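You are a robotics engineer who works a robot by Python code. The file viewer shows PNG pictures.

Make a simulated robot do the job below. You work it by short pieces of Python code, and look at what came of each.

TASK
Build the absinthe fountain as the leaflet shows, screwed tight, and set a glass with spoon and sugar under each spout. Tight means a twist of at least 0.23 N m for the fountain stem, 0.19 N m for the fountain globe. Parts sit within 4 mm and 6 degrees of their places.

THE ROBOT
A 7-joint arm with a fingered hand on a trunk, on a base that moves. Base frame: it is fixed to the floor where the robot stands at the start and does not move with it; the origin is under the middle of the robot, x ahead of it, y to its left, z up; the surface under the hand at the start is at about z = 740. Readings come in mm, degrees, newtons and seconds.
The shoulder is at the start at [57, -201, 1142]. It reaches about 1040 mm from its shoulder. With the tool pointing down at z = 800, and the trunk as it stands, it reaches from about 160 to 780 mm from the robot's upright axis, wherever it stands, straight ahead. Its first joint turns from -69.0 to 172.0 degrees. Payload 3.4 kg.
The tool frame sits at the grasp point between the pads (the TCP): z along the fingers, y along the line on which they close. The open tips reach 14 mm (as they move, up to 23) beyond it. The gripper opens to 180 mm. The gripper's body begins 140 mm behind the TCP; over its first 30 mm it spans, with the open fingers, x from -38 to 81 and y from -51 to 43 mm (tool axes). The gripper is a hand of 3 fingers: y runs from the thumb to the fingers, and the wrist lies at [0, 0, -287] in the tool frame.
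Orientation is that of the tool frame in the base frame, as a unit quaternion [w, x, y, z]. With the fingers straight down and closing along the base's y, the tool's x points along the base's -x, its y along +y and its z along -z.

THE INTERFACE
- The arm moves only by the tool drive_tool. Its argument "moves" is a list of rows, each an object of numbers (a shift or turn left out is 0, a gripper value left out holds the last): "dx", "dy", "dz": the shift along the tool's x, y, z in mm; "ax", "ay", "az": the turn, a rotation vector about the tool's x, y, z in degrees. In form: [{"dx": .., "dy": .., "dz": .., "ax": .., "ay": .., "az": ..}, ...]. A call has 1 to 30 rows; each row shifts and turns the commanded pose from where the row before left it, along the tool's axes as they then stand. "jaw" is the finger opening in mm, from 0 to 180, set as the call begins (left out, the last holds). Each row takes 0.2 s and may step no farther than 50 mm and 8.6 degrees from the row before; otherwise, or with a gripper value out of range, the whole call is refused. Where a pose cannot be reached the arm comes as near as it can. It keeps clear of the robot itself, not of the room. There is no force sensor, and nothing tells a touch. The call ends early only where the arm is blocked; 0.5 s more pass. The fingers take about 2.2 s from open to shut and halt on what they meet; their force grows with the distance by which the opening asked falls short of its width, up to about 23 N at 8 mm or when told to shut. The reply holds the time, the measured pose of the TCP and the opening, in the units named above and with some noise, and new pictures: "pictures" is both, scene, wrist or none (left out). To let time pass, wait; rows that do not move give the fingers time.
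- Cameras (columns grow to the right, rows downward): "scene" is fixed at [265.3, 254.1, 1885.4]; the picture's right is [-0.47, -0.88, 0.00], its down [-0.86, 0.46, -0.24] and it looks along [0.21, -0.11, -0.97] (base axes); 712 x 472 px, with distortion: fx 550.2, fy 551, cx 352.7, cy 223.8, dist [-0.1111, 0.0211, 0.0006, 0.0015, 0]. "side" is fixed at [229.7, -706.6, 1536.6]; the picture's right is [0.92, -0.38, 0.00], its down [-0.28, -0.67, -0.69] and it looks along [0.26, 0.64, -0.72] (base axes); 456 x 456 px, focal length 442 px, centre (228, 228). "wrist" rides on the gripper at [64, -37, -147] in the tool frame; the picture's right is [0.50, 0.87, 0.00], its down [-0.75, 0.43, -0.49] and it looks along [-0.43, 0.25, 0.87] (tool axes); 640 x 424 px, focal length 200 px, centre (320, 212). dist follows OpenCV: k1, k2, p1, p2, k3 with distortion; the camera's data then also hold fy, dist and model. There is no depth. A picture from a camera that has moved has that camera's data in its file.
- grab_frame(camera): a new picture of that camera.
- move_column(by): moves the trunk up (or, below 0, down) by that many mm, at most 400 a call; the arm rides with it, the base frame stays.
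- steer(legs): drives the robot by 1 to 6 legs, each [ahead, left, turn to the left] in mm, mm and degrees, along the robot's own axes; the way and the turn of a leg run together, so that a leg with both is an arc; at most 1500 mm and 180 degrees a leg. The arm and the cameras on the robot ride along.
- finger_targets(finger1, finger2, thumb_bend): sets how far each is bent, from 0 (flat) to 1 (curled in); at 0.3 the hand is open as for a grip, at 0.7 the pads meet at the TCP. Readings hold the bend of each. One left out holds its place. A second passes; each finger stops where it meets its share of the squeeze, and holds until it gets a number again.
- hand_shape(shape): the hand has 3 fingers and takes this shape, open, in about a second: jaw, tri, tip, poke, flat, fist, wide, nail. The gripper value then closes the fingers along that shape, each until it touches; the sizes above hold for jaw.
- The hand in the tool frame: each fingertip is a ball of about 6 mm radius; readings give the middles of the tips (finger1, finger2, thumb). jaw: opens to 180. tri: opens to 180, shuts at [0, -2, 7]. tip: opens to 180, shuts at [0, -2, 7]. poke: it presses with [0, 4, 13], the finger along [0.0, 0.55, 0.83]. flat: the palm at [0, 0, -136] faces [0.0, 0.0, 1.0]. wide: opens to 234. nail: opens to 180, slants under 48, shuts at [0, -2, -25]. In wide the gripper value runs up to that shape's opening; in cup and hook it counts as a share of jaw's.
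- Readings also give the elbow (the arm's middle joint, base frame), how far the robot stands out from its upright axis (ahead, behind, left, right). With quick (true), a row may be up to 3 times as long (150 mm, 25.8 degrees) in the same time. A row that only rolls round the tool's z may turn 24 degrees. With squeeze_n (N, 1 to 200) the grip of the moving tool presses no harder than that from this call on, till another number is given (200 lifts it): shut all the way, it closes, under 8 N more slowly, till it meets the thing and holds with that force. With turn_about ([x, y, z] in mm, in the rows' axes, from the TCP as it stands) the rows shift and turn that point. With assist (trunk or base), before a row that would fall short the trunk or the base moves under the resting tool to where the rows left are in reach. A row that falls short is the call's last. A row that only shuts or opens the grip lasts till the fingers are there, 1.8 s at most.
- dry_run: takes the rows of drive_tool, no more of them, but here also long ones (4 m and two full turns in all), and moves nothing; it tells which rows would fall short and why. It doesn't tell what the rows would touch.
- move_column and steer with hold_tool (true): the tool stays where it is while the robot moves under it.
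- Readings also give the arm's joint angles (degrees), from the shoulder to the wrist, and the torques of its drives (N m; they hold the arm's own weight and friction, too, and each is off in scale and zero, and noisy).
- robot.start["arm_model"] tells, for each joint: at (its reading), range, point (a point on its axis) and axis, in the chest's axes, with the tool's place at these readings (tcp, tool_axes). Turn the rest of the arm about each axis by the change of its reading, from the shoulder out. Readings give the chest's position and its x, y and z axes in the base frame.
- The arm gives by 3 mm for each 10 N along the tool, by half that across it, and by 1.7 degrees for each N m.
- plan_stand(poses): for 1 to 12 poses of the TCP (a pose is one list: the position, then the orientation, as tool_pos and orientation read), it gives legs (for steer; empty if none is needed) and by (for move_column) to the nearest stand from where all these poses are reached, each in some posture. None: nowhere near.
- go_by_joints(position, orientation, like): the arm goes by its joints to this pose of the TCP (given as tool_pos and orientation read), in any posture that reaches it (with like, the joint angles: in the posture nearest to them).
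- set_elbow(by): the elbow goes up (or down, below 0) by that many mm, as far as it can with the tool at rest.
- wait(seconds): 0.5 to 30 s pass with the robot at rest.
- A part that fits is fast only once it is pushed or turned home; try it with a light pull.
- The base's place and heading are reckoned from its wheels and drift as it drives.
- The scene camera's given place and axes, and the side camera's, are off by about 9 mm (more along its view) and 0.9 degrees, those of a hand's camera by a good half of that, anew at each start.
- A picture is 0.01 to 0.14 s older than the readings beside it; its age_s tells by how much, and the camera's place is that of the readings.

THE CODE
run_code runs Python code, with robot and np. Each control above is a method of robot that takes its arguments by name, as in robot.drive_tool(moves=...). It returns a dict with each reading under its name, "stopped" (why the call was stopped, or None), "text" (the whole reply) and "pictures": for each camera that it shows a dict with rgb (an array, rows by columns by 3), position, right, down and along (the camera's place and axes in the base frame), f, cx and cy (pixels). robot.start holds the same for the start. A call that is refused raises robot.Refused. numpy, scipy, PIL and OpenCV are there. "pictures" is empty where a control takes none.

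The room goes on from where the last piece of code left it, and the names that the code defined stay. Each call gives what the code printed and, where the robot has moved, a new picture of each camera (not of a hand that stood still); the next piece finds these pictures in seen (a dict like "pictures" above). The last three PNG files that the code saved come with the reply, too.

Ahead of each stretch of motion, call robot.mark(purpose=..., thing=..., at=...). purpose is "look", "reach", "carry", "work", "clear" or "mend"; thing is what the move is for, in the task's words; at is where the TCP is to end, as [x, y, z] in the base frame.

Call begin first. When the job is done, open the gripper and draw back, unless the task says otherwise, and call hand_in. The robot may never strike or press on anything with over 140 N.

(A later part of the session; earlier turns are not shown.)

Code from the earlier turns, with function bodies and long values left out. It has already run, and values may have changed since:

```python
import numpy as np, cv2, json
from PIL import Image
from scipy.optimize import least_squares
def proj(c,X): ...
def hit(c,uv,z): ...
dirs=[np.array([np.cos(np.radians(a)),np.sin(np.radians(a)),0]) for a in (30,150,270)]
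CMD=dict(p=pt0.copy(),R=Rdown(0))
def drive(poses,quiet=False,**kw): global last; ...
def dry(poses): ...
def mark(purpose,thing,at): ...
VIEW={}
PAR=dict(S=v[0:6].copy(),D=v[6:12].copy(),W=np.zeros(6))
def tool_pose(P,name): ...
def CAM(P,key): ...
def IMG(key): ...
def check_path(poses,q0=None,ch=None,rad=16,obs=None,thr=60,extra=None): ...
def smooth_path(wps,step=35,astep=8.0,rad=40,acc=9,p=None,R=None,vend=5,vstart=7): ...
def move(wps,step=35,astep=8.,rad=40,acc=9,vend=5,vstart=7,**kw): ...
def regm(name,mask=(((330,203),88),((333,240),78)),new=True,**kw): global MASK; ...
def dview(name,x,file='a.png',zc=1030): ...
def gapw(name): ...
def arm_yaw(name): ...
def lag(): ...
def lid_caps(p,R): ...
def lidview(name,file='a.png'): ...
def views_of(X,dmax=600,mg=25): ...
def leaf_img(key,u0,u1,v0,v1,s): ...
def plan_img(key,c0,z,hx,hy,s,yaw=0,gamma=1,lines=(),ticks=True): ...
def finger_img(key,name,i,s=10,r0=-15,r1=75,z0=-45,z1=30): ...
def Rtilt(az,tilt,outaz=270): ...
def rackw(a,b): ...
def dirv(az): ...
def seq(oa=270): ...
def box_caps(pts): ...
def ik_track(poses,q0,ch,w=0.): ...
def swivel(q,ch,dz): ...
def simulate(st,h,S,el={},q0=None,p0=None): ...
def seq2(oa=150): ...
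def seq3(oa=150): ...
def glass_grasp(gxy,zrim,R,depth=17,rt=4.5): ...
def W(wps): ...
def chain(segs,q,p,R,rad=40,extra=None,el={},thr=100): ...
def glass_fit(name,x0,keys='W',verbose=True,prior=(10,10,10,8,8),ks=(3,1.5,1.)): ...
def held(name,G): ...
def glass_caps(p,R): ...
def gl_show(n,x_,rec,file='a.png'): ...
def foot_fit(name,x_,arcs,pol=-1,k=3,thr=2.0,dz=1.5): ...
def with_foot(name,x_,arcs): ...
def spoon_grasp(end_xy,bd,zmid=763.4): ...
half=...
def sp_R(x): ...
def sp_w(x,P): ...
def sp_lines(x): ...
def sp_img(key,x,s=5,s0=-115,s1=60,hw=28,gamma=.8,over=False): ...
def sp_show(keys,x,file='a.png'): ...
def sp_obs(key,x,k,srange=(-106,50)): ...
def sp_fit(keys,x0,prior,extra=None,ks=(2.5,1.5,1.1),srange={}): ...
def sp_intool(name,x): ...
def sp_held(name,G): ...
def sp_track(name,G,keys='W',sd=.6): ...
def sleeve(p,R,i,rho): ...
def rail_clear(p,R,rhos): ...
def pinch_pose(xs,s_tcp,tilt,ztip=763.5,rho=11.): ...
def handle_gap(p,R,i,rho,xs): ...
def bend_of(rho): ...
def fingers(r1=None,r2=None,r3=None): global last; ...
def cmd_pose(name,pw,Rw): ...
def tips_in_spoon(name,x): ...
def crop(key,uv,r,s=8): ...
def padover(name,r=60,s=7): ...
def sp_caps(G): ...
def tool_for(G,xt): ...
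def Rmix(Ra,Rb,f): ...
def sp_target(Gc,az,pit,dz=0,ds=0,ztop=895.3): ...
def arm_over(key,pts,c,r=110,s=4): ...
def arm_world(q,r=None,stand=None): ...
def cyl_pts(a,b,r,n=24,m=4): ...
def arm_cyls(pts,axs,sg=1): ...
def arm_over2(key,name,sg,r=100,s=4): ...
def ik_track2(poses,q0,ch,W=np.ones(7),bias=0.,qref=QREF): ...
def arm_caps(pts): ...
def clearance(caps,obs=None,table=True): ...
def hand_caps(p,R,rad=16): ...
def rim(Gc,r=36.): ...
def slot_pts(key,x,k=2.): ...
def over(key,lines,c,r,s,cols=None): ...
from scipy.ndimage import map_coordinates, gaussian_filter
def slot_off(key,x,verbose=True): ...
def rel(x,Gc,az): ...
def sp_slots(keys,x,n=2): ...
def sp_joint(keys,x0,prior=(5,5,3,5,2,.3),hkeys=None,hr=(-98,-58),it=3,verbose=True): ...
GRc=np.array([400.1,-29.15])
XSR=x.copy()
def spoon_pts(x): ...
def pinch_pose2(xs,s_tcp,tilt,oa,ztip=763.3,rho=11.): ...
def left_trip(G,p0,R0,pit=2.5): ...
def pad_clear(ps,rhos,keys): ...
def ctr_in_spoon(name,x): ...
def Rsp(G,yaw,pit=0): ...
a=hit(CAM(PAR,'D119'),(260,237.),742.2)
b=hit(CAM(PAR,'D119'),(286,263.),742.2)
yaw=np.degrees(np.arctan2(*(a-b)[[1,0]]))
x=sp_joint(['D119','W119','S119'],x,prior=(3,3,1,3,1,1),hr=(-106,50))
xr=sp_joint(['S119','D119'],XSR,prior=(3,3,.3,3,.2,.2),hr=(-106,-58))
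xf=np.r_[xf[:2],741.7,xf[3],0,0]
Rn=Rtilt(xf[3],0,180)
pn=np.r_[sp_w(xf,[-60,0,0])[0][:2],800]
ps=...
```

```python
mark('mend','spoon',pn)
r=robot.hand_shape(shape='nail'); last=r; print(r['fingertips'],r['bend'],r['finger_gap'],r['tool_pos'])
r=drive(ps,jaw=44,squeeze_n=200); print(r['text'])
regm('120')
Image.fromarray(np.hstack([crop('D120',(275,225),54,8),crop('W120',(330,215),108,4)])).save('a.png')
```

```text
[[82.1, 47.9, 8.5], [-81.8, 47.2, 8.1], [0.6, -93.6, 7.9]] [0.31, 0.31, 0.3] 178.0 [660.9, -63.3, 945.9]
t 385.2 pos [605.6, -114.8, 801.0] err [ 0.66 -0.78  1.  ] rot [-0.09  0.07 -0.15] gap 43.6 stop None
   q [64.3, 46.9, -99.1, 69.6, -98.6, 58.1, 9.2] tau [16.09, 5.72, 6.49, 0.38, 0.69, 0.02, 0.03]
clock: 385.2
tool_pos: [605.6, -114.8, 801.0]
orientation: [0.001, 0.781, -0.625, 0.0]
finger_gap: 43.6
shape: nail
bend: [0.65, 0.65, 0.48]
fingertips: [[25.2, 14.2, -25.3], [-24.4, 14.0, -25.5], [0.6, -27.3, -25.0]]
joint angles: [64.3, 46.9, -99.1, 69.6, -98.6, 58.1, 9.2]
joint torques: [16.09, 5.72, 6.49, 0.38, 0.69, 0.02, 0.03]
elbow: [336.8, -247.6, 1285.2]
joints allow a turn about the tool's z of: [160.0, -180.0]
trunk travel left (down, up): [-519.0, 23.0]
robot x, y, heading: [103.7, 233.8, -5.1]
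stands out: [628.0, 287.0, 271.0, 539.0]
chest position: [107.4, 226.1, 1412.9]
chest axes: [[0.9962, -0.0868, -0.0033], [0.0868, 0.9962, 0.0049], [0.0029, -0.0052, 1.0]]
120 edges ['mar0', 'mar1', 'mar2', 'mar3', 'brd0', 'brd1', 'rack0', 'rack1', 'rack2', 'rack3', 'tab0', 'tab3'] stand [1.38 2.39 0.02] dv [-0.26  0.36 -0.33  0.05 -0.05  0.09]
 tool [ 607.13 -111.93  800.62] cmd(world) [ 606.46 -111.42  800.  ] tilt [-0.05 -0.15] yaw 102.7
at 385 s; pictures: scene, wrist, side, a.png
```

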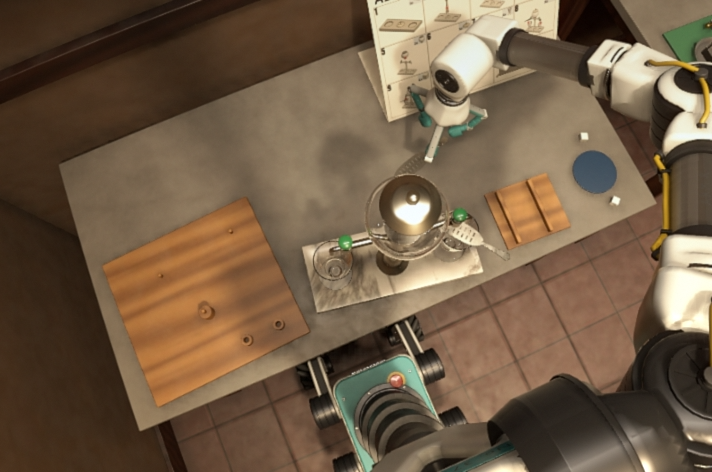

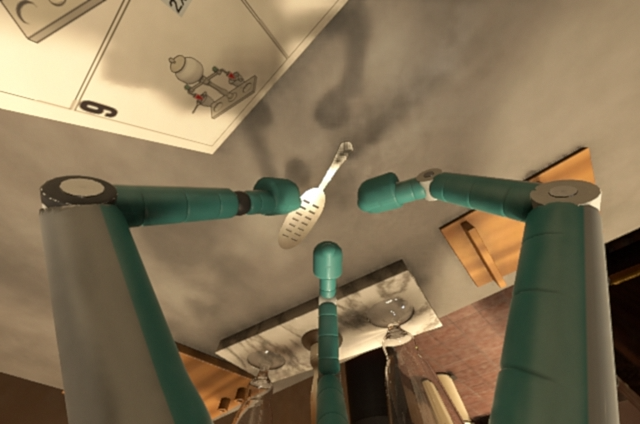

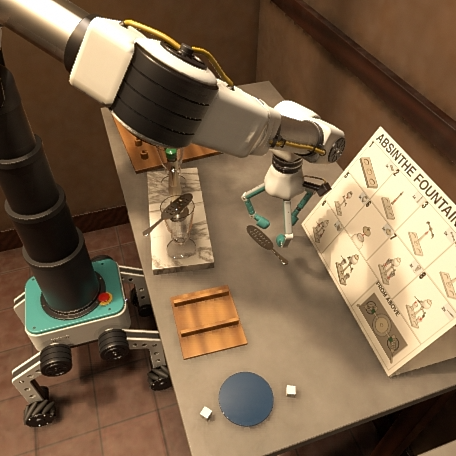

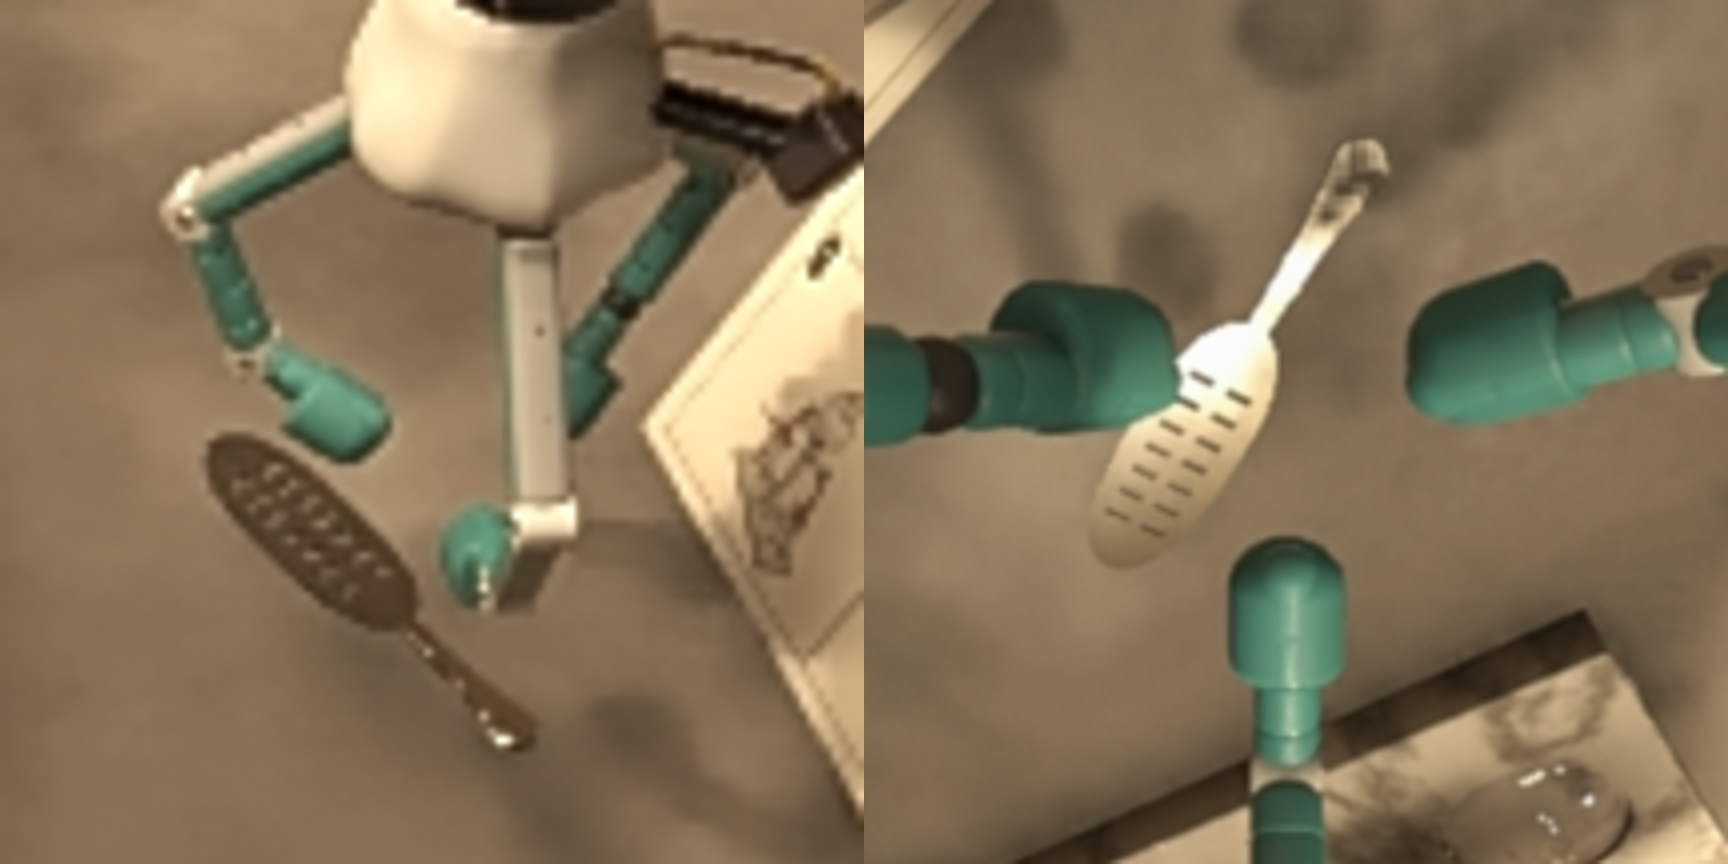

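```python
def plane_img(key,name,i,r0=0,r1=115,z0=-150,z1=5,s=6):
    p,R=tool_pose(PAR,name); C=CAM(PAR,key); rr,zz=np.meshgrid(np.arange(r0,r1,1/s),np.arange(z0,z1,1/s))
    P=p+np.outer(rr.ravel(),R@dirs[i])+np.outer(zz.ravel(),R[:,2]); uv=proj(C,P).reshape(*rr.shape,2).astype(np.float32)-.5
    im=cv2.remap(np.asarray(IMG(key)['rgb']).astype(np.uint8),uv[...,0],uv[...,1],cv2.INTER_CUBIC)
    for r_ in range(int(np.ceil(r0/10))*10,r1,10): cv2.line(im,(int((r_-r0)*s),0),(int((r_-r0)*s),8),(255,255,0),1); cv2.putText(im,str(r_),(int((r_-r0)*s),22),0,.4,(255,255,0),1)
    for z_ in range(int(np.ceil(z0/10))*10,z1,10): cv2.line(im,(0,int((z_-z0)*s)),(8,int((z_-z0)*s)),(255,255,0),1); cv2.putText(im,str(z_),(10,int((z_-z0)*s)+4),0,.4,(255,255,0),1)
    T=np.array(VIEW[name]['r']['fingertips'][i]); cv2.circle(im,(int((np.hypot(*T[:2])-r0)*s),int((T[2]-z0)*s)),6*s,(255,0,0),1)
    return im
Image.fromarray(np.hstack([plane_img('W120','120',0,s=5),plane_img('W120','120',2,s=5),plane_img('D120','120',1,s=5)])).save('a.png')
x=sp_joint(['D120','W120'],xf,prior=(3,3,1,3,1,1),hr=(-106,50))
Image.fromarray(np.hstack([crop('W120',(335,170),36,12),crop('W108',(300,200),36,12)])).save('b.png')
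```

```text
spoon [592.83 -52.63 742.31 102.38  -0.28  -0.17] sd [0.1  0.15 0.24 0.13 0.28 0.78] [26, 24, 83, 71]
at 385 s; pictures: a.png, b.png
```

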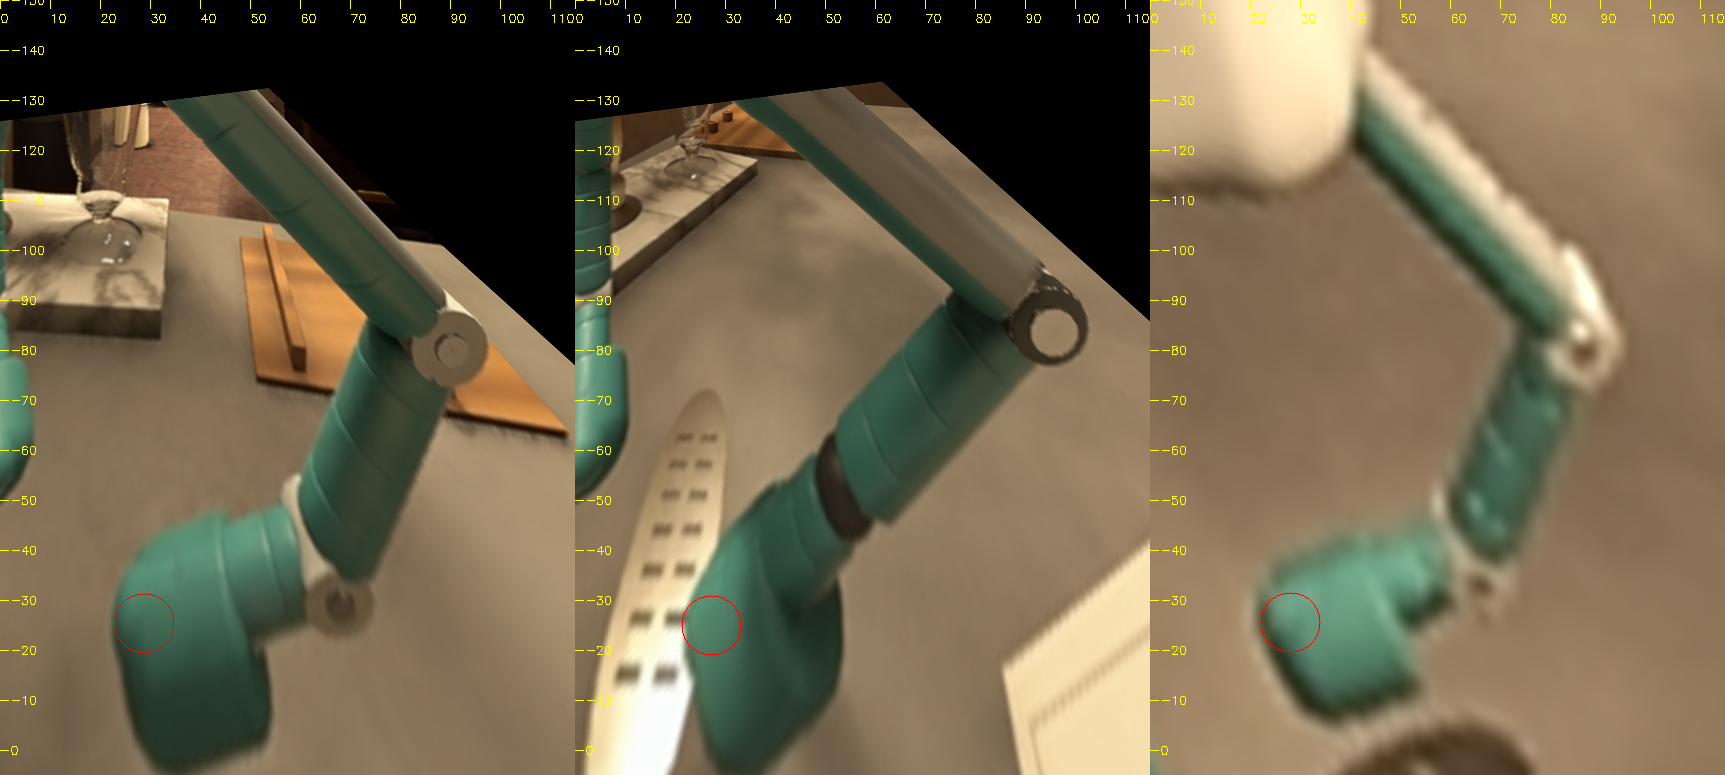

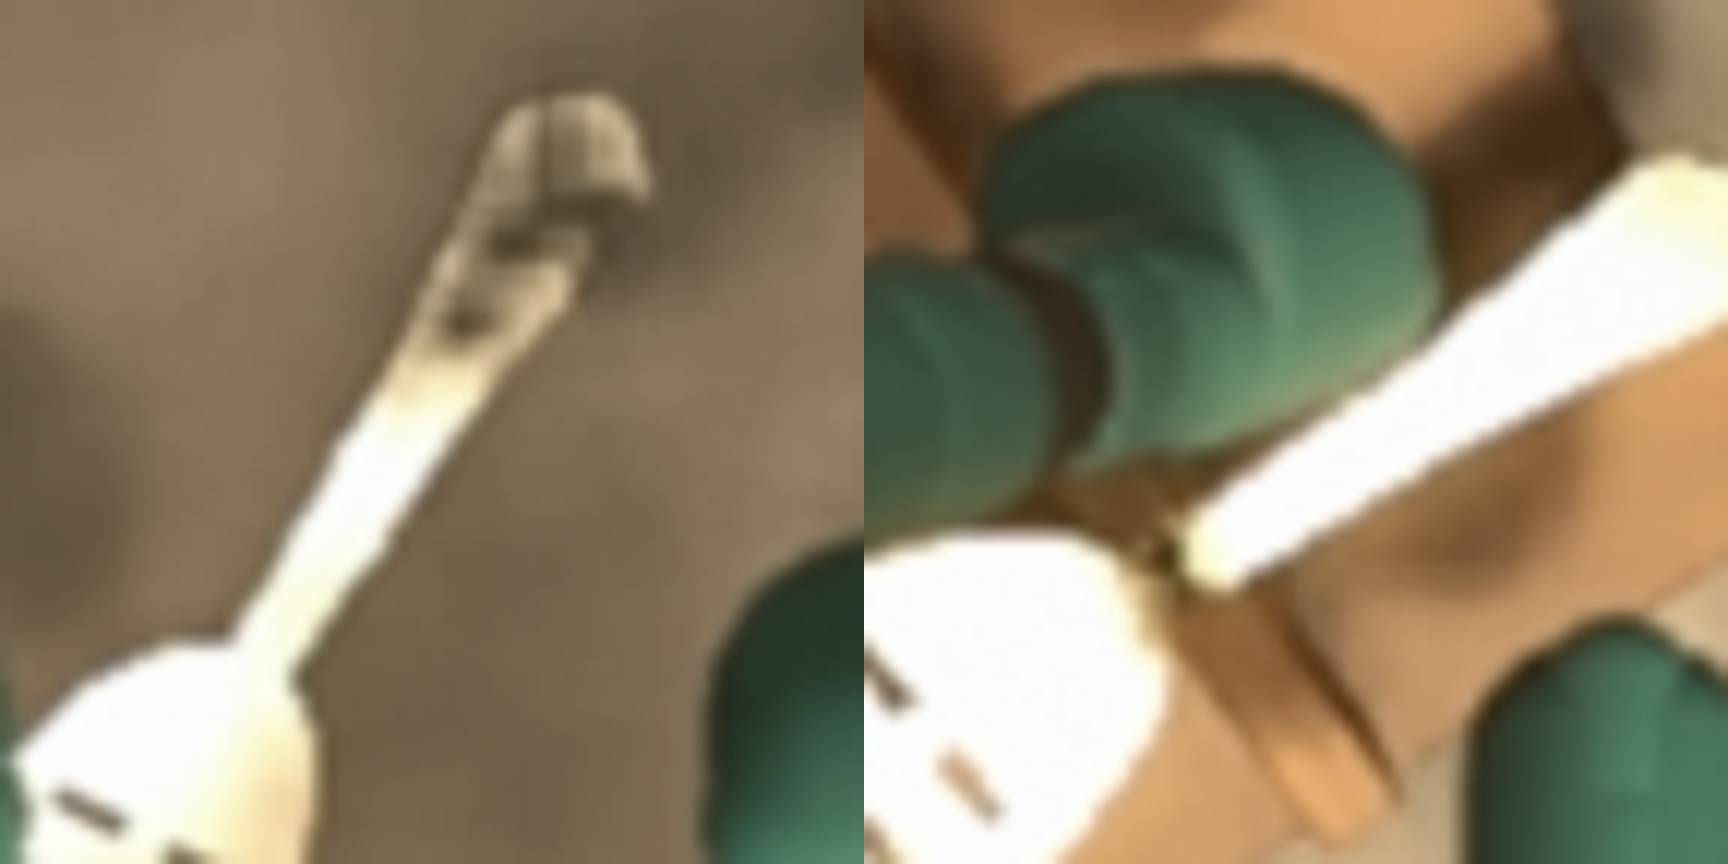

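```python
xf=np.array([592.95,-52.8,742.0,102.55,0,0])
OUT=np.vstack([np.c_[np.linspace(-105,48.3,600),sg*np.interp(np.linspace(-105,48.3,600),half[:,0],half[:,1])] for sg in(1,-1)])
def edge_d(q):
    d=np.linalg.norm(OUT-q,axis=1).min(); return d if abs(q[1])>np.interp(q[0],half[:,0],half[:,1]) else -d
def tips2d(s0,y0,th,rho): return [np.array([s0,y0])+rho*dirv(a+th)[:2] for a in(150,30,-90)]
for s0 in (-16,-19,-22,-25):
    s=least_squares(lambda v:[edge_d(q)-2.5 for q in tips2d(s0,v[0],v[1],v[2])],[5,5,24],diff_step=1e-2); y0,th,rho=s.x
    print(s0,s.x,np.round(tips2d(s0,y0,th,rho),1).tolist(),'margins at 28:',np.round([edge_d(q) for q in tips2d(s0,y0,th,28)],1))
def nail_caps(p,R,rho=28):
    C=[]
    for i,d in enumerate(dirs):
        P=[p+R@(d*a+[0,0,z]) for a,z in(((rho,-25),(rho+12,-27),(rho+36,-42),(86,-86),(38,-135)) if i<2 else ((rho,-25),(rho+12,-31),(rho+28,-54),(92,-90),(38,-135)))]
        C+=[(P[0],P[0],6.5,'tip'),(P[1],P[1],11,'pad'),(P[1],P[2],8,'fing'),(P[2],P[3],10,'fing'),(P[3],P[4],12,'fing')]
    return C
```

```text
-16 [ 4.95  6.32 24.22] [[-38.2, 14.7], [3.5, 19.3], [-13.3, -19.1]] margins at 28: [5.4 4.8 6.2]
-19 [ 4.52  8.42 23.79] [[-41.1, 13.3], [-0.4, 19.3], [-15.5, -19.0]] margins at 28: [5.8 5.1 6.6]
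-22 [ 3.94 11.26 23.28] [[-44.0, 11.4], [-4.5, 19.3], [-17.5, -18.9]] margins at 28: [6.5 5.6 7.1]
-25 [ 3.12 15.28 22.69] [[-46.9, 8.9], [-9.0, 19.2], [-19.0, -18.8]] margins at 28: [6.6 6.2 7.5]
at 385 s; pictures: none, as the robot has not moved
```

```python
Rn=Rtilt(xf[3]+9.3,0,180); cn=sp_w(xf,[-20,4.35,0])[0][:2]; pn=np.r_[cn,740.3+20-25]
pc,Rc=cmd_pose('120',pn,Rn)
ps=smooth_path([(pc+[0,0,25],Rc),(pc,Rc)],step=16,astep=4,rad=15,acc=3.5,vend=2,vstart=5); tr=check_path(ps,rad=28,extra=nail_caps,thr=70); d=dry(ps)
mark('mend','spoon',pn)
r=drive(ps); print(r['fingertips'],r['bend'])
regm('121',mask=(((330,215),100),))
x=sp_joint(['W121','D121'],xf,prior=(3,3,.5,3,.3,.3),hr=(-106,50)); tips_in_spoon('121',x); x121=x
Image.fromarray(np.hstack([crop('D121',(268,235),54,8),crop('W121',(330,215),108,4)])).save('a.png')
```

```text
n 9 max ik err 0.0 end q [  59.   40. -101.   63.  -99.   52.    1.] elbow [ 351. -218. 1245.] min elbow z 1245
{'leaf': (56, 'fing', 8), 'marble': (60, 'fing', 8), 'table': (-19, 'tip', 8)}
every row is in reach
fingertips at the last pose, as now bent (base frame): [[588.0, -104.0, 760.0], [570.0, -58.0, 761.0], [618.0, -65.0, 761.0]]
t 387.3 pos [591.4, -76.2, 736.1] err [ 0.52 -0.85  1.42] rot [-0.32 -0.   -0.08] gap 43.6 stop None
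   q [58.8, 40.7, -100.2, 64.7, -101.2, 52.7, 3.2] tau [17.6, 5.07, 5.41, -0.34, 0.5, 0.07, -0.11]
[[25.2, 14.2, -25.3], [-24.4, 14.0, -25.5], [0.6, -27.3, -25.0]] [0.65, 0.65, 0.48]
121 edges ['mar0', 'mar1', 'mar2', 'brd1', 'rack2', 'rack3', 'tab0'] stand [1.34 2.39 0.03] dv [-0.52  0.89 -0.95  0.08  0.14  0.16]
 tool [592.35 -73.51 734.76] cmd(world) [592.36 -72.72 734.68] tilt [-0.04 -0.14] yaw 111.9
spoon [592.65 -52.75 741.9  102.46  -0.16  -0.04] sd [0.09 0.09 0.17 0.09 0.18 0.28] [28, 18, 77, 51]
tips in spoon frame [[-47.4, 14.6, 18.1], [1.6, 22.6, 18.4], [-16.3, -22.3, 17.8]]
at 387 s; pictures: scene, wrist, side, a.png
```

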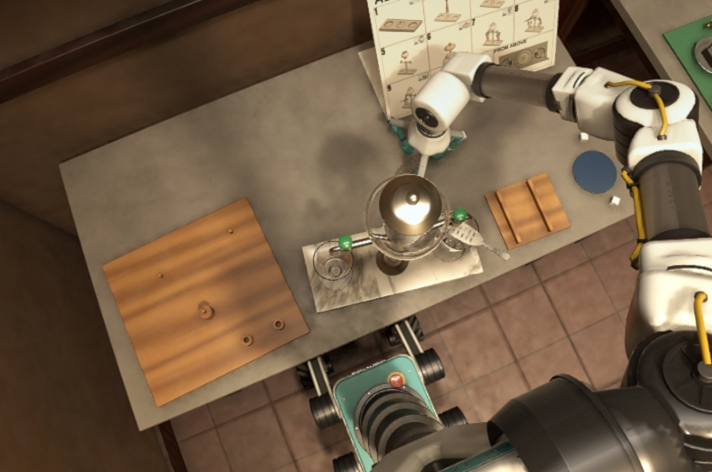

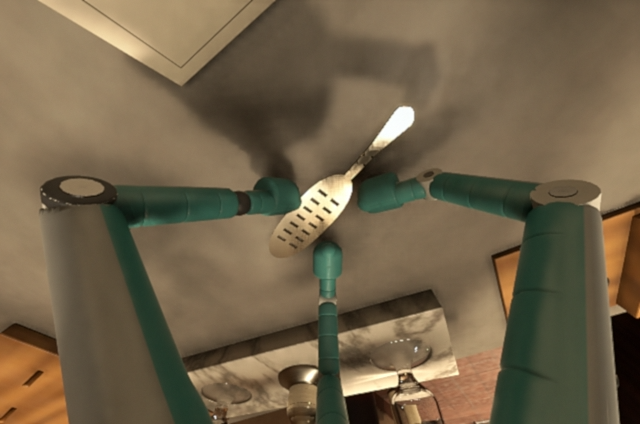

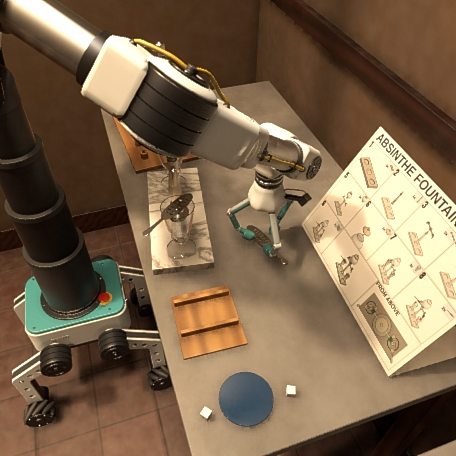

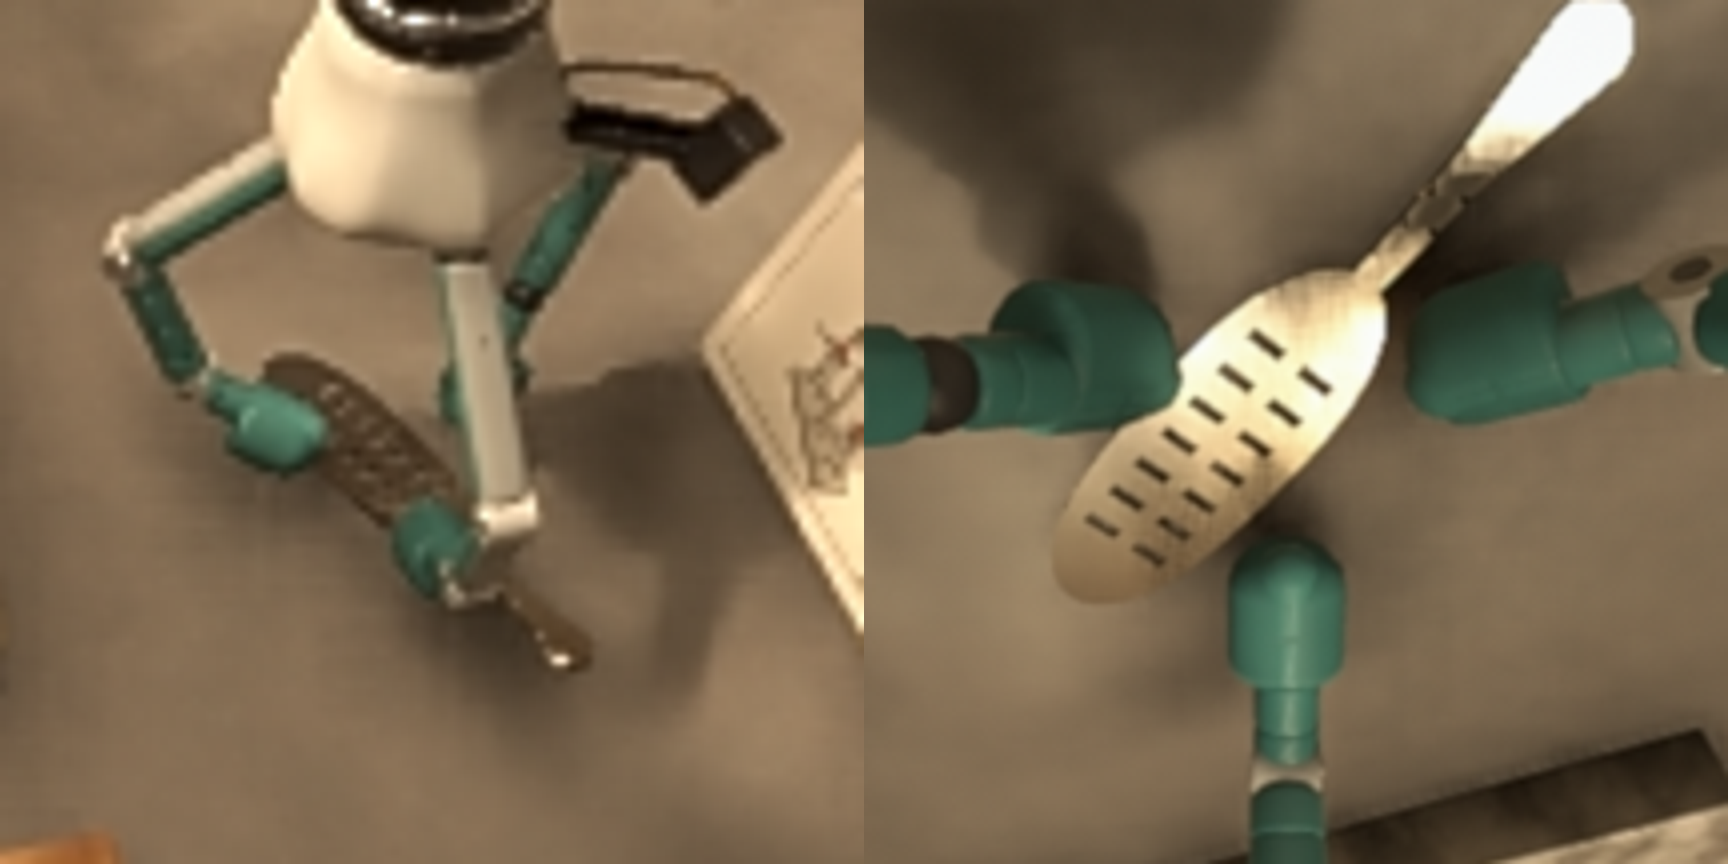

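```python
def fmask(im): return np.clip((im[...,1]-im[...,0])/(im[...,1]+10)*4,0,1).astype(np.float32)
def fshift(a,b,boxes=((250,172,304,222),(352,168,412,220),(306,236,348,296))):
    A=cv2.GaussianBlur(fmask(IMG('W'+a)['f32']),(0,0),1); B=cv2.GaussianBlur(fmask(IMG('W'+b)['f32']),(0,0),1); out=[]
    for u0,v0,u1,v1 in boxes:
        vv,uu=np.mgrid[v0:v1,u0:u1]
        s=least_squares(lambda d:(map_coordinates(B,[vv+d[1],uu+d[0]],order=1)-A[v0:v1,u0:u1]).ravel(),[0.01,0.01],diff_step=None,x_scale=1.); out.append(np.round(s.x,2).tolist())
    print('finger shift px (thumb, f1, f2)',out)
fshift('120','121')
mark('mend','spoon',np.r_[cn,729.3])
r=move([(CMD['p']+[0,.4,-5.5],None)],step=1.5,acc=1,vend=1.2,vstart=1.5); print(r['fingertips'],r['bend'])
regm('122',mask=(((330,215),100),)); fshift('121','122')
x=sp_joint(['W122','D122'],x121,prior=(3,3,.5,3,.3,.3),hr=(-106,50)); tips_in_spoon('122',x)
Image.fromarray(np.hstack([crop('D122',(268,235),54,8),crop('W122',(330,215),108,4)])).save('a.png')
```

```text
finger shift px (thumb, f1, f2) [[-0.29, -0.34], [0.19, -0.53], [-0.26, -0.55]]
t 388.6 pos [591.7, -75.4, 729.6] err [ 0.82 -0.45  0.42] rot [-0.32 -0.   -0.08] gap 43.6 stop None
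   q [58.3, 40.2, -100.1, 63.7, -101.1, 52.2, 2.9] tau [16.24, 6.52, 5.06, 0.2, 0.48, -0.08, 0.07]
[[25.2, 14.2, -25.3], [-24.4, 14.0, -25.5], [0.6, -27.3, -25.0]] [0.65, 0.65, 0.48]
122 edges ['mar0', 'mar1', 'mar2', 'brd1', 'rack2', 'rack3', 'tab0'] stand [1.3  2.38 0.03] dv [-0.92 -0.04 -0.39 -0.03  0.08  0.14]
 tool [592.31 -73.14 728.98] cmd(world) [592.34 -72.32 729.18] tilt [ 0.11 -0.12] yaw 111.9
finger shift px (thumb, f1, f2) [[0.05, -0.02], [0.4, -0.03], [0.01, 0.07]]
spoon [592.32 -52.91 742.01 102.53  -0.26  -0.14] sd [0.09 0.09 0.17 0.09 0.17 0.29] [28, 20, 77, 52]
tips in spoon frame [[-46.9, 14.3, 12.1], [2.1, 22.2, 12.4], [-15.9, -22.6, 11.9]]
at 389 s; pictures: scene, wrist, side, a.png
```

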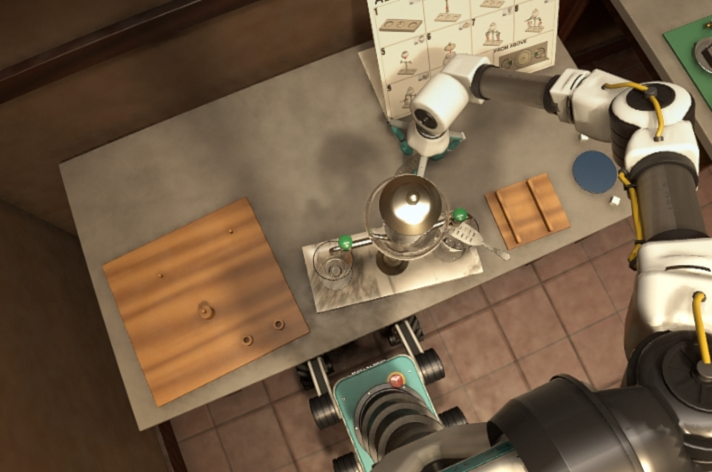

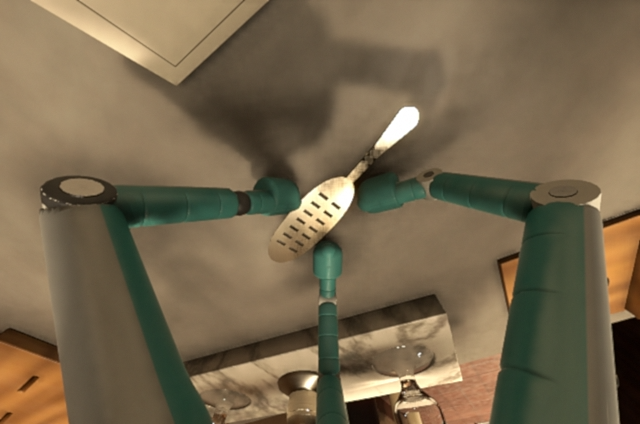

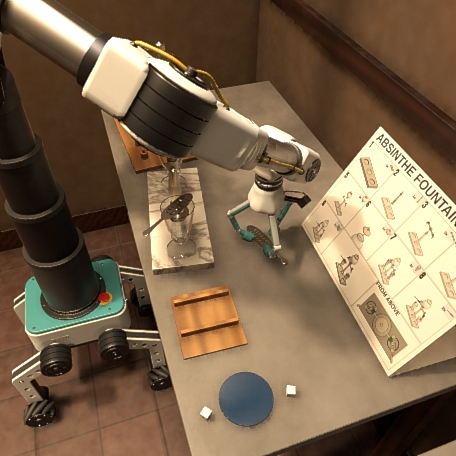

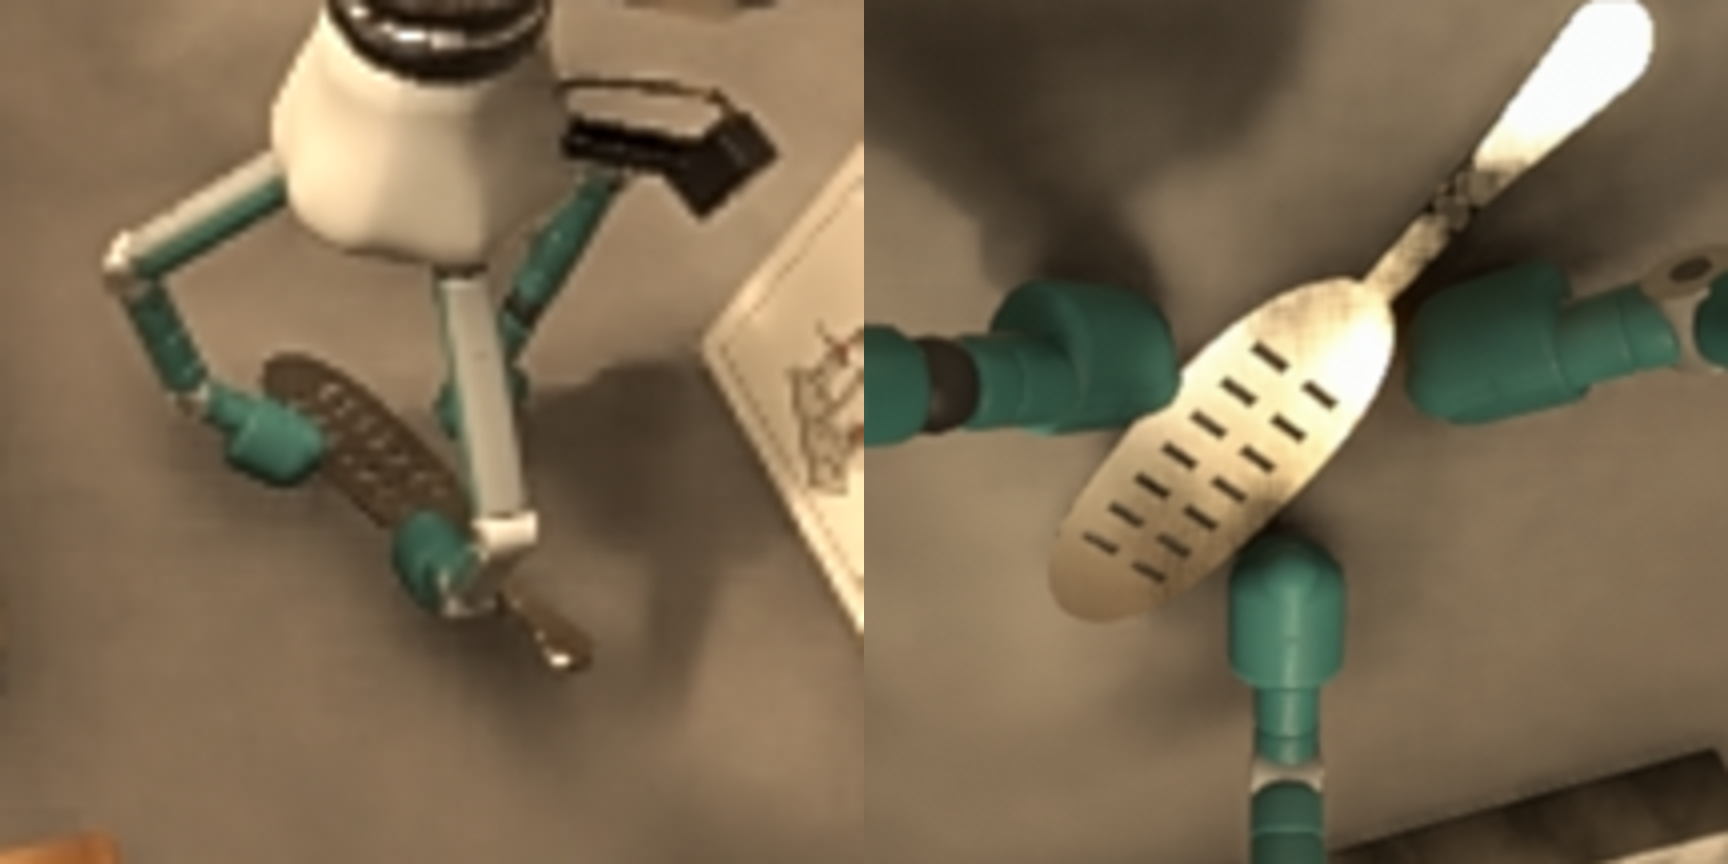

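```python
r=move([(CMD['p']+[0,0,-3],None)],step=1.5,acc=1,vend=1.2,vstart=1.5); print(r['fingertips'],r['bend'])
regm('123',mask=(((330,215),100),)); fshift('122','123')
x=sp_joint(['W123','D123'],x121,prior=(3,3,.5,3,.3,.3),hr=(-106,50)); tips_in_spoon('123',x)
Image.fromarray(np.vstack([np.hstack([crop('D'+n,(262,240),27,14),crop('W'+n,(330,215),54,7)]) for n in('122','123')])).save('a.png')
```

```text
t 389.5 pos [589.8, -75.3, 726.4] err [-1.08 -0.35  0.22] rot [-0.32 -0.   -0.08] gap 43.6 stop None
   q [58.0, 39.9, -100.1, 63.1, -101.1, 51.9, 2.6] tau [16.87, 6.12, 5.19, -0.07, 0.4, -0.04, 0.12]
[[25.2, 14.2, -25.3], [-24.4, 14.0, -25.5], [0.6, -27.3, -25.0]] [0.65, 0.65, 0.48]
123 edges ['mar0', 'mar1', 'mar2', 'brd1', 'rack0', 'rack2', 'rack3', 'tab0'] stand [1.29 2.37 0.03] dv [ 0.17  0.16 -0.7  -0.04  0.09  0.11]
 tool [592.25 -72.94 725.96] cmd(world) [592.34 -72.3  726.18] tilt [ 0.12 -0.13] yaw 111.9
finger shift px (thumb, f1, f2) [[0.05, 0.01], [0.51, -0.02], [-0.01, 0.29]]
spoon [592.28 -52.88 742.08 102.5   -0.21  -0.16] sd [0.09 0.09 0.17 0.09 0.17 0.3 ] [28, 24, 75, 55]
tips in spoon frame [[-46.7, 14.3, 9.1], [2.2, 22.2, 9.4], [-15.7, -22.6, 8.8]]
at 389 s; pictures: scene, wrist, side, a.png
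```

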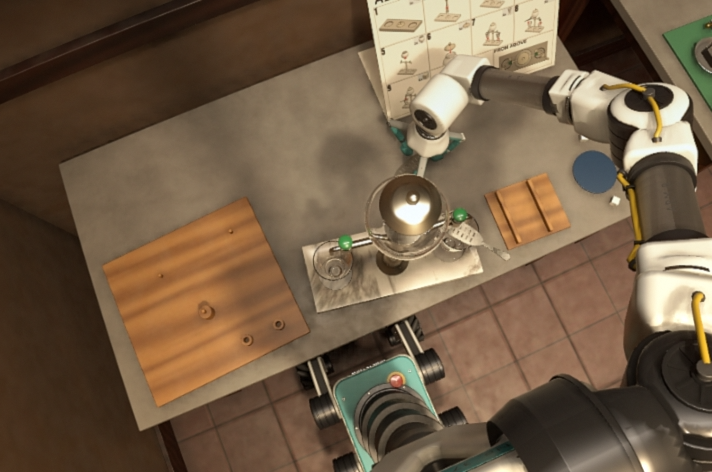

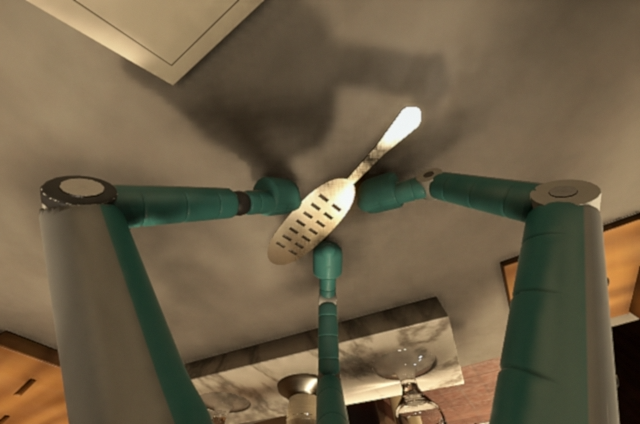

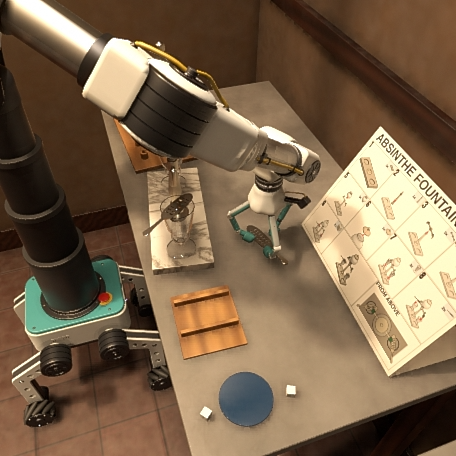

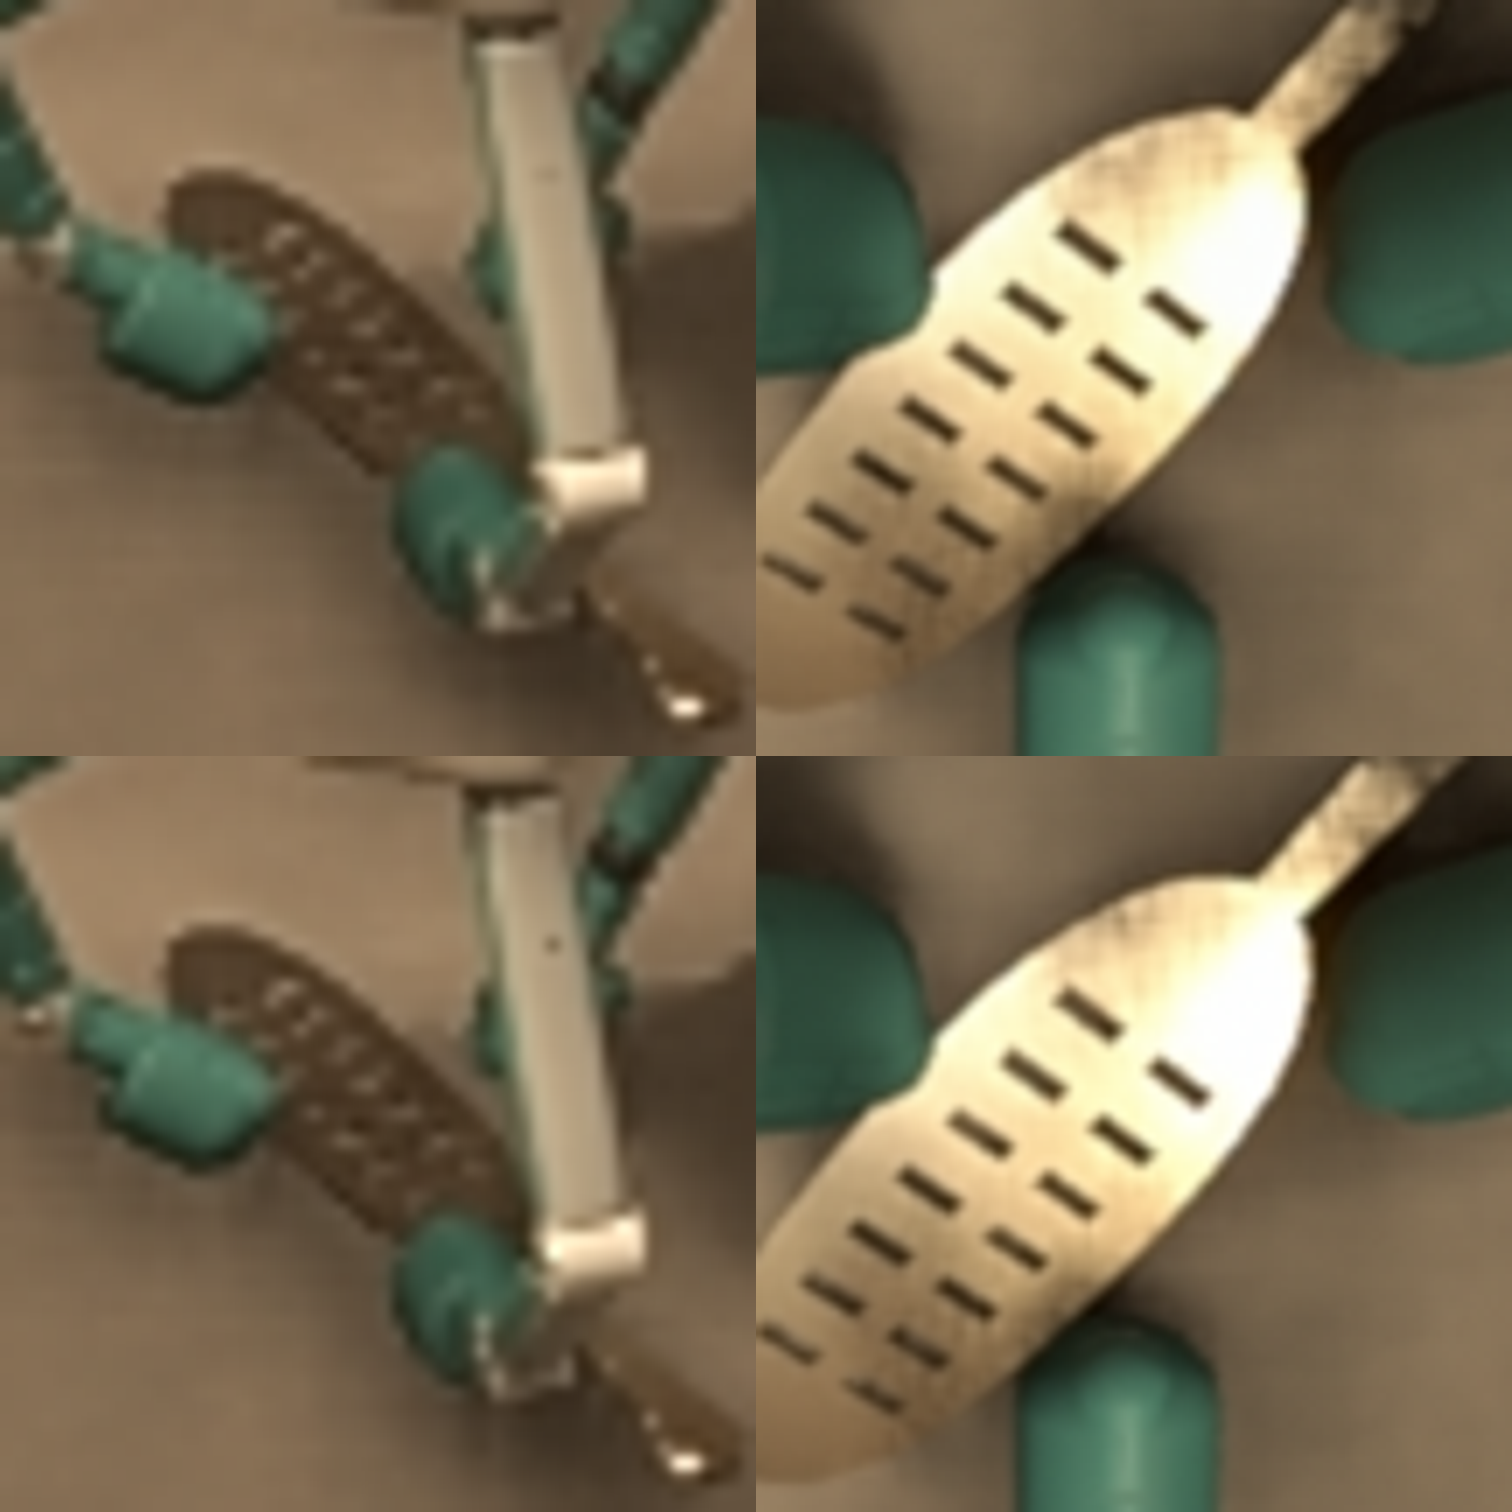

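```python
r=move([(CMD['p']+[0,0,-3],None)],step=1.5,acc=1,vend=1.2,vstart=1.5); print(r['fingertips'],r['bend'])
regm('124',mask=(((330,215),100),)); fshift('123','124'); fshift('123','124',boxes=((120,175,235,230),(440,165,530,225),(312,305,346,400)))
x=sp_joint(['W124','D124'],x121,prior=(3,3,.5,3,.3,.3),hr=(-106,50)); tips_in_spoon('124',x)
Image.fromarray(np.vstack([np.hstack([crop('D'+n,(262,240),27,14),crop('W'+n,(330,215),54,7)]) for n in('123','124')])).save('a.png')
```

```text
t 390.5 pos [591.7, -74.4, 723.1] err [ 0.82  0.55 -0.08] rot [-0.32 -0.   -0.08] gap 43.6 stop None
   q [57.7, 39.6, -100.0, 62.5, -101.0, 51.7, 2.4] tau [16.38, 6.52, 4.87, -0.29, 0.58, -0.07, 0.05]
[[25.2, 14.2, -25.3], [-24.4, 14.0, -25.5], [0.6, -27.3, -25.0]] [0.65, 0.65, 0.48]
124 edges ['mar0', 'mar1', 'mar2', 'brd1', 'rack0', 'rack2'] stand [1.25 2.36 0.03] dv [-1.23  0.07 -0.62 -0.07  0.01  0.05]
 tool [591.83 -72.25 722.21] cmd(world) [592.31 -72.3  723.18] tilt [ 0.11 -0.12] yaw 111.9
finger shift px (thumb, f1, f2) [[-0.02, 0.05], [0.9, 0.09], [0.07, 0.47]]
finger shift px (thumb, f1, f2) [[0.14, -0.04], [0.18, 0.01], [0.07, 0.1]]
spoon [591.99 -52.73 742.07 102.52  -0.25  -0.22] sd [0.09 0.09 0.17 0.09 0.16 0.32] [28, 20, 75, 59]
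tips in spoon frame [[-46.2, 14.3, 5.3], [2.8, 22.2, 5.7], [-15.1, -22.6, 5.0]]
at 390 s; pictures: scene, wrist, side, a.png
```

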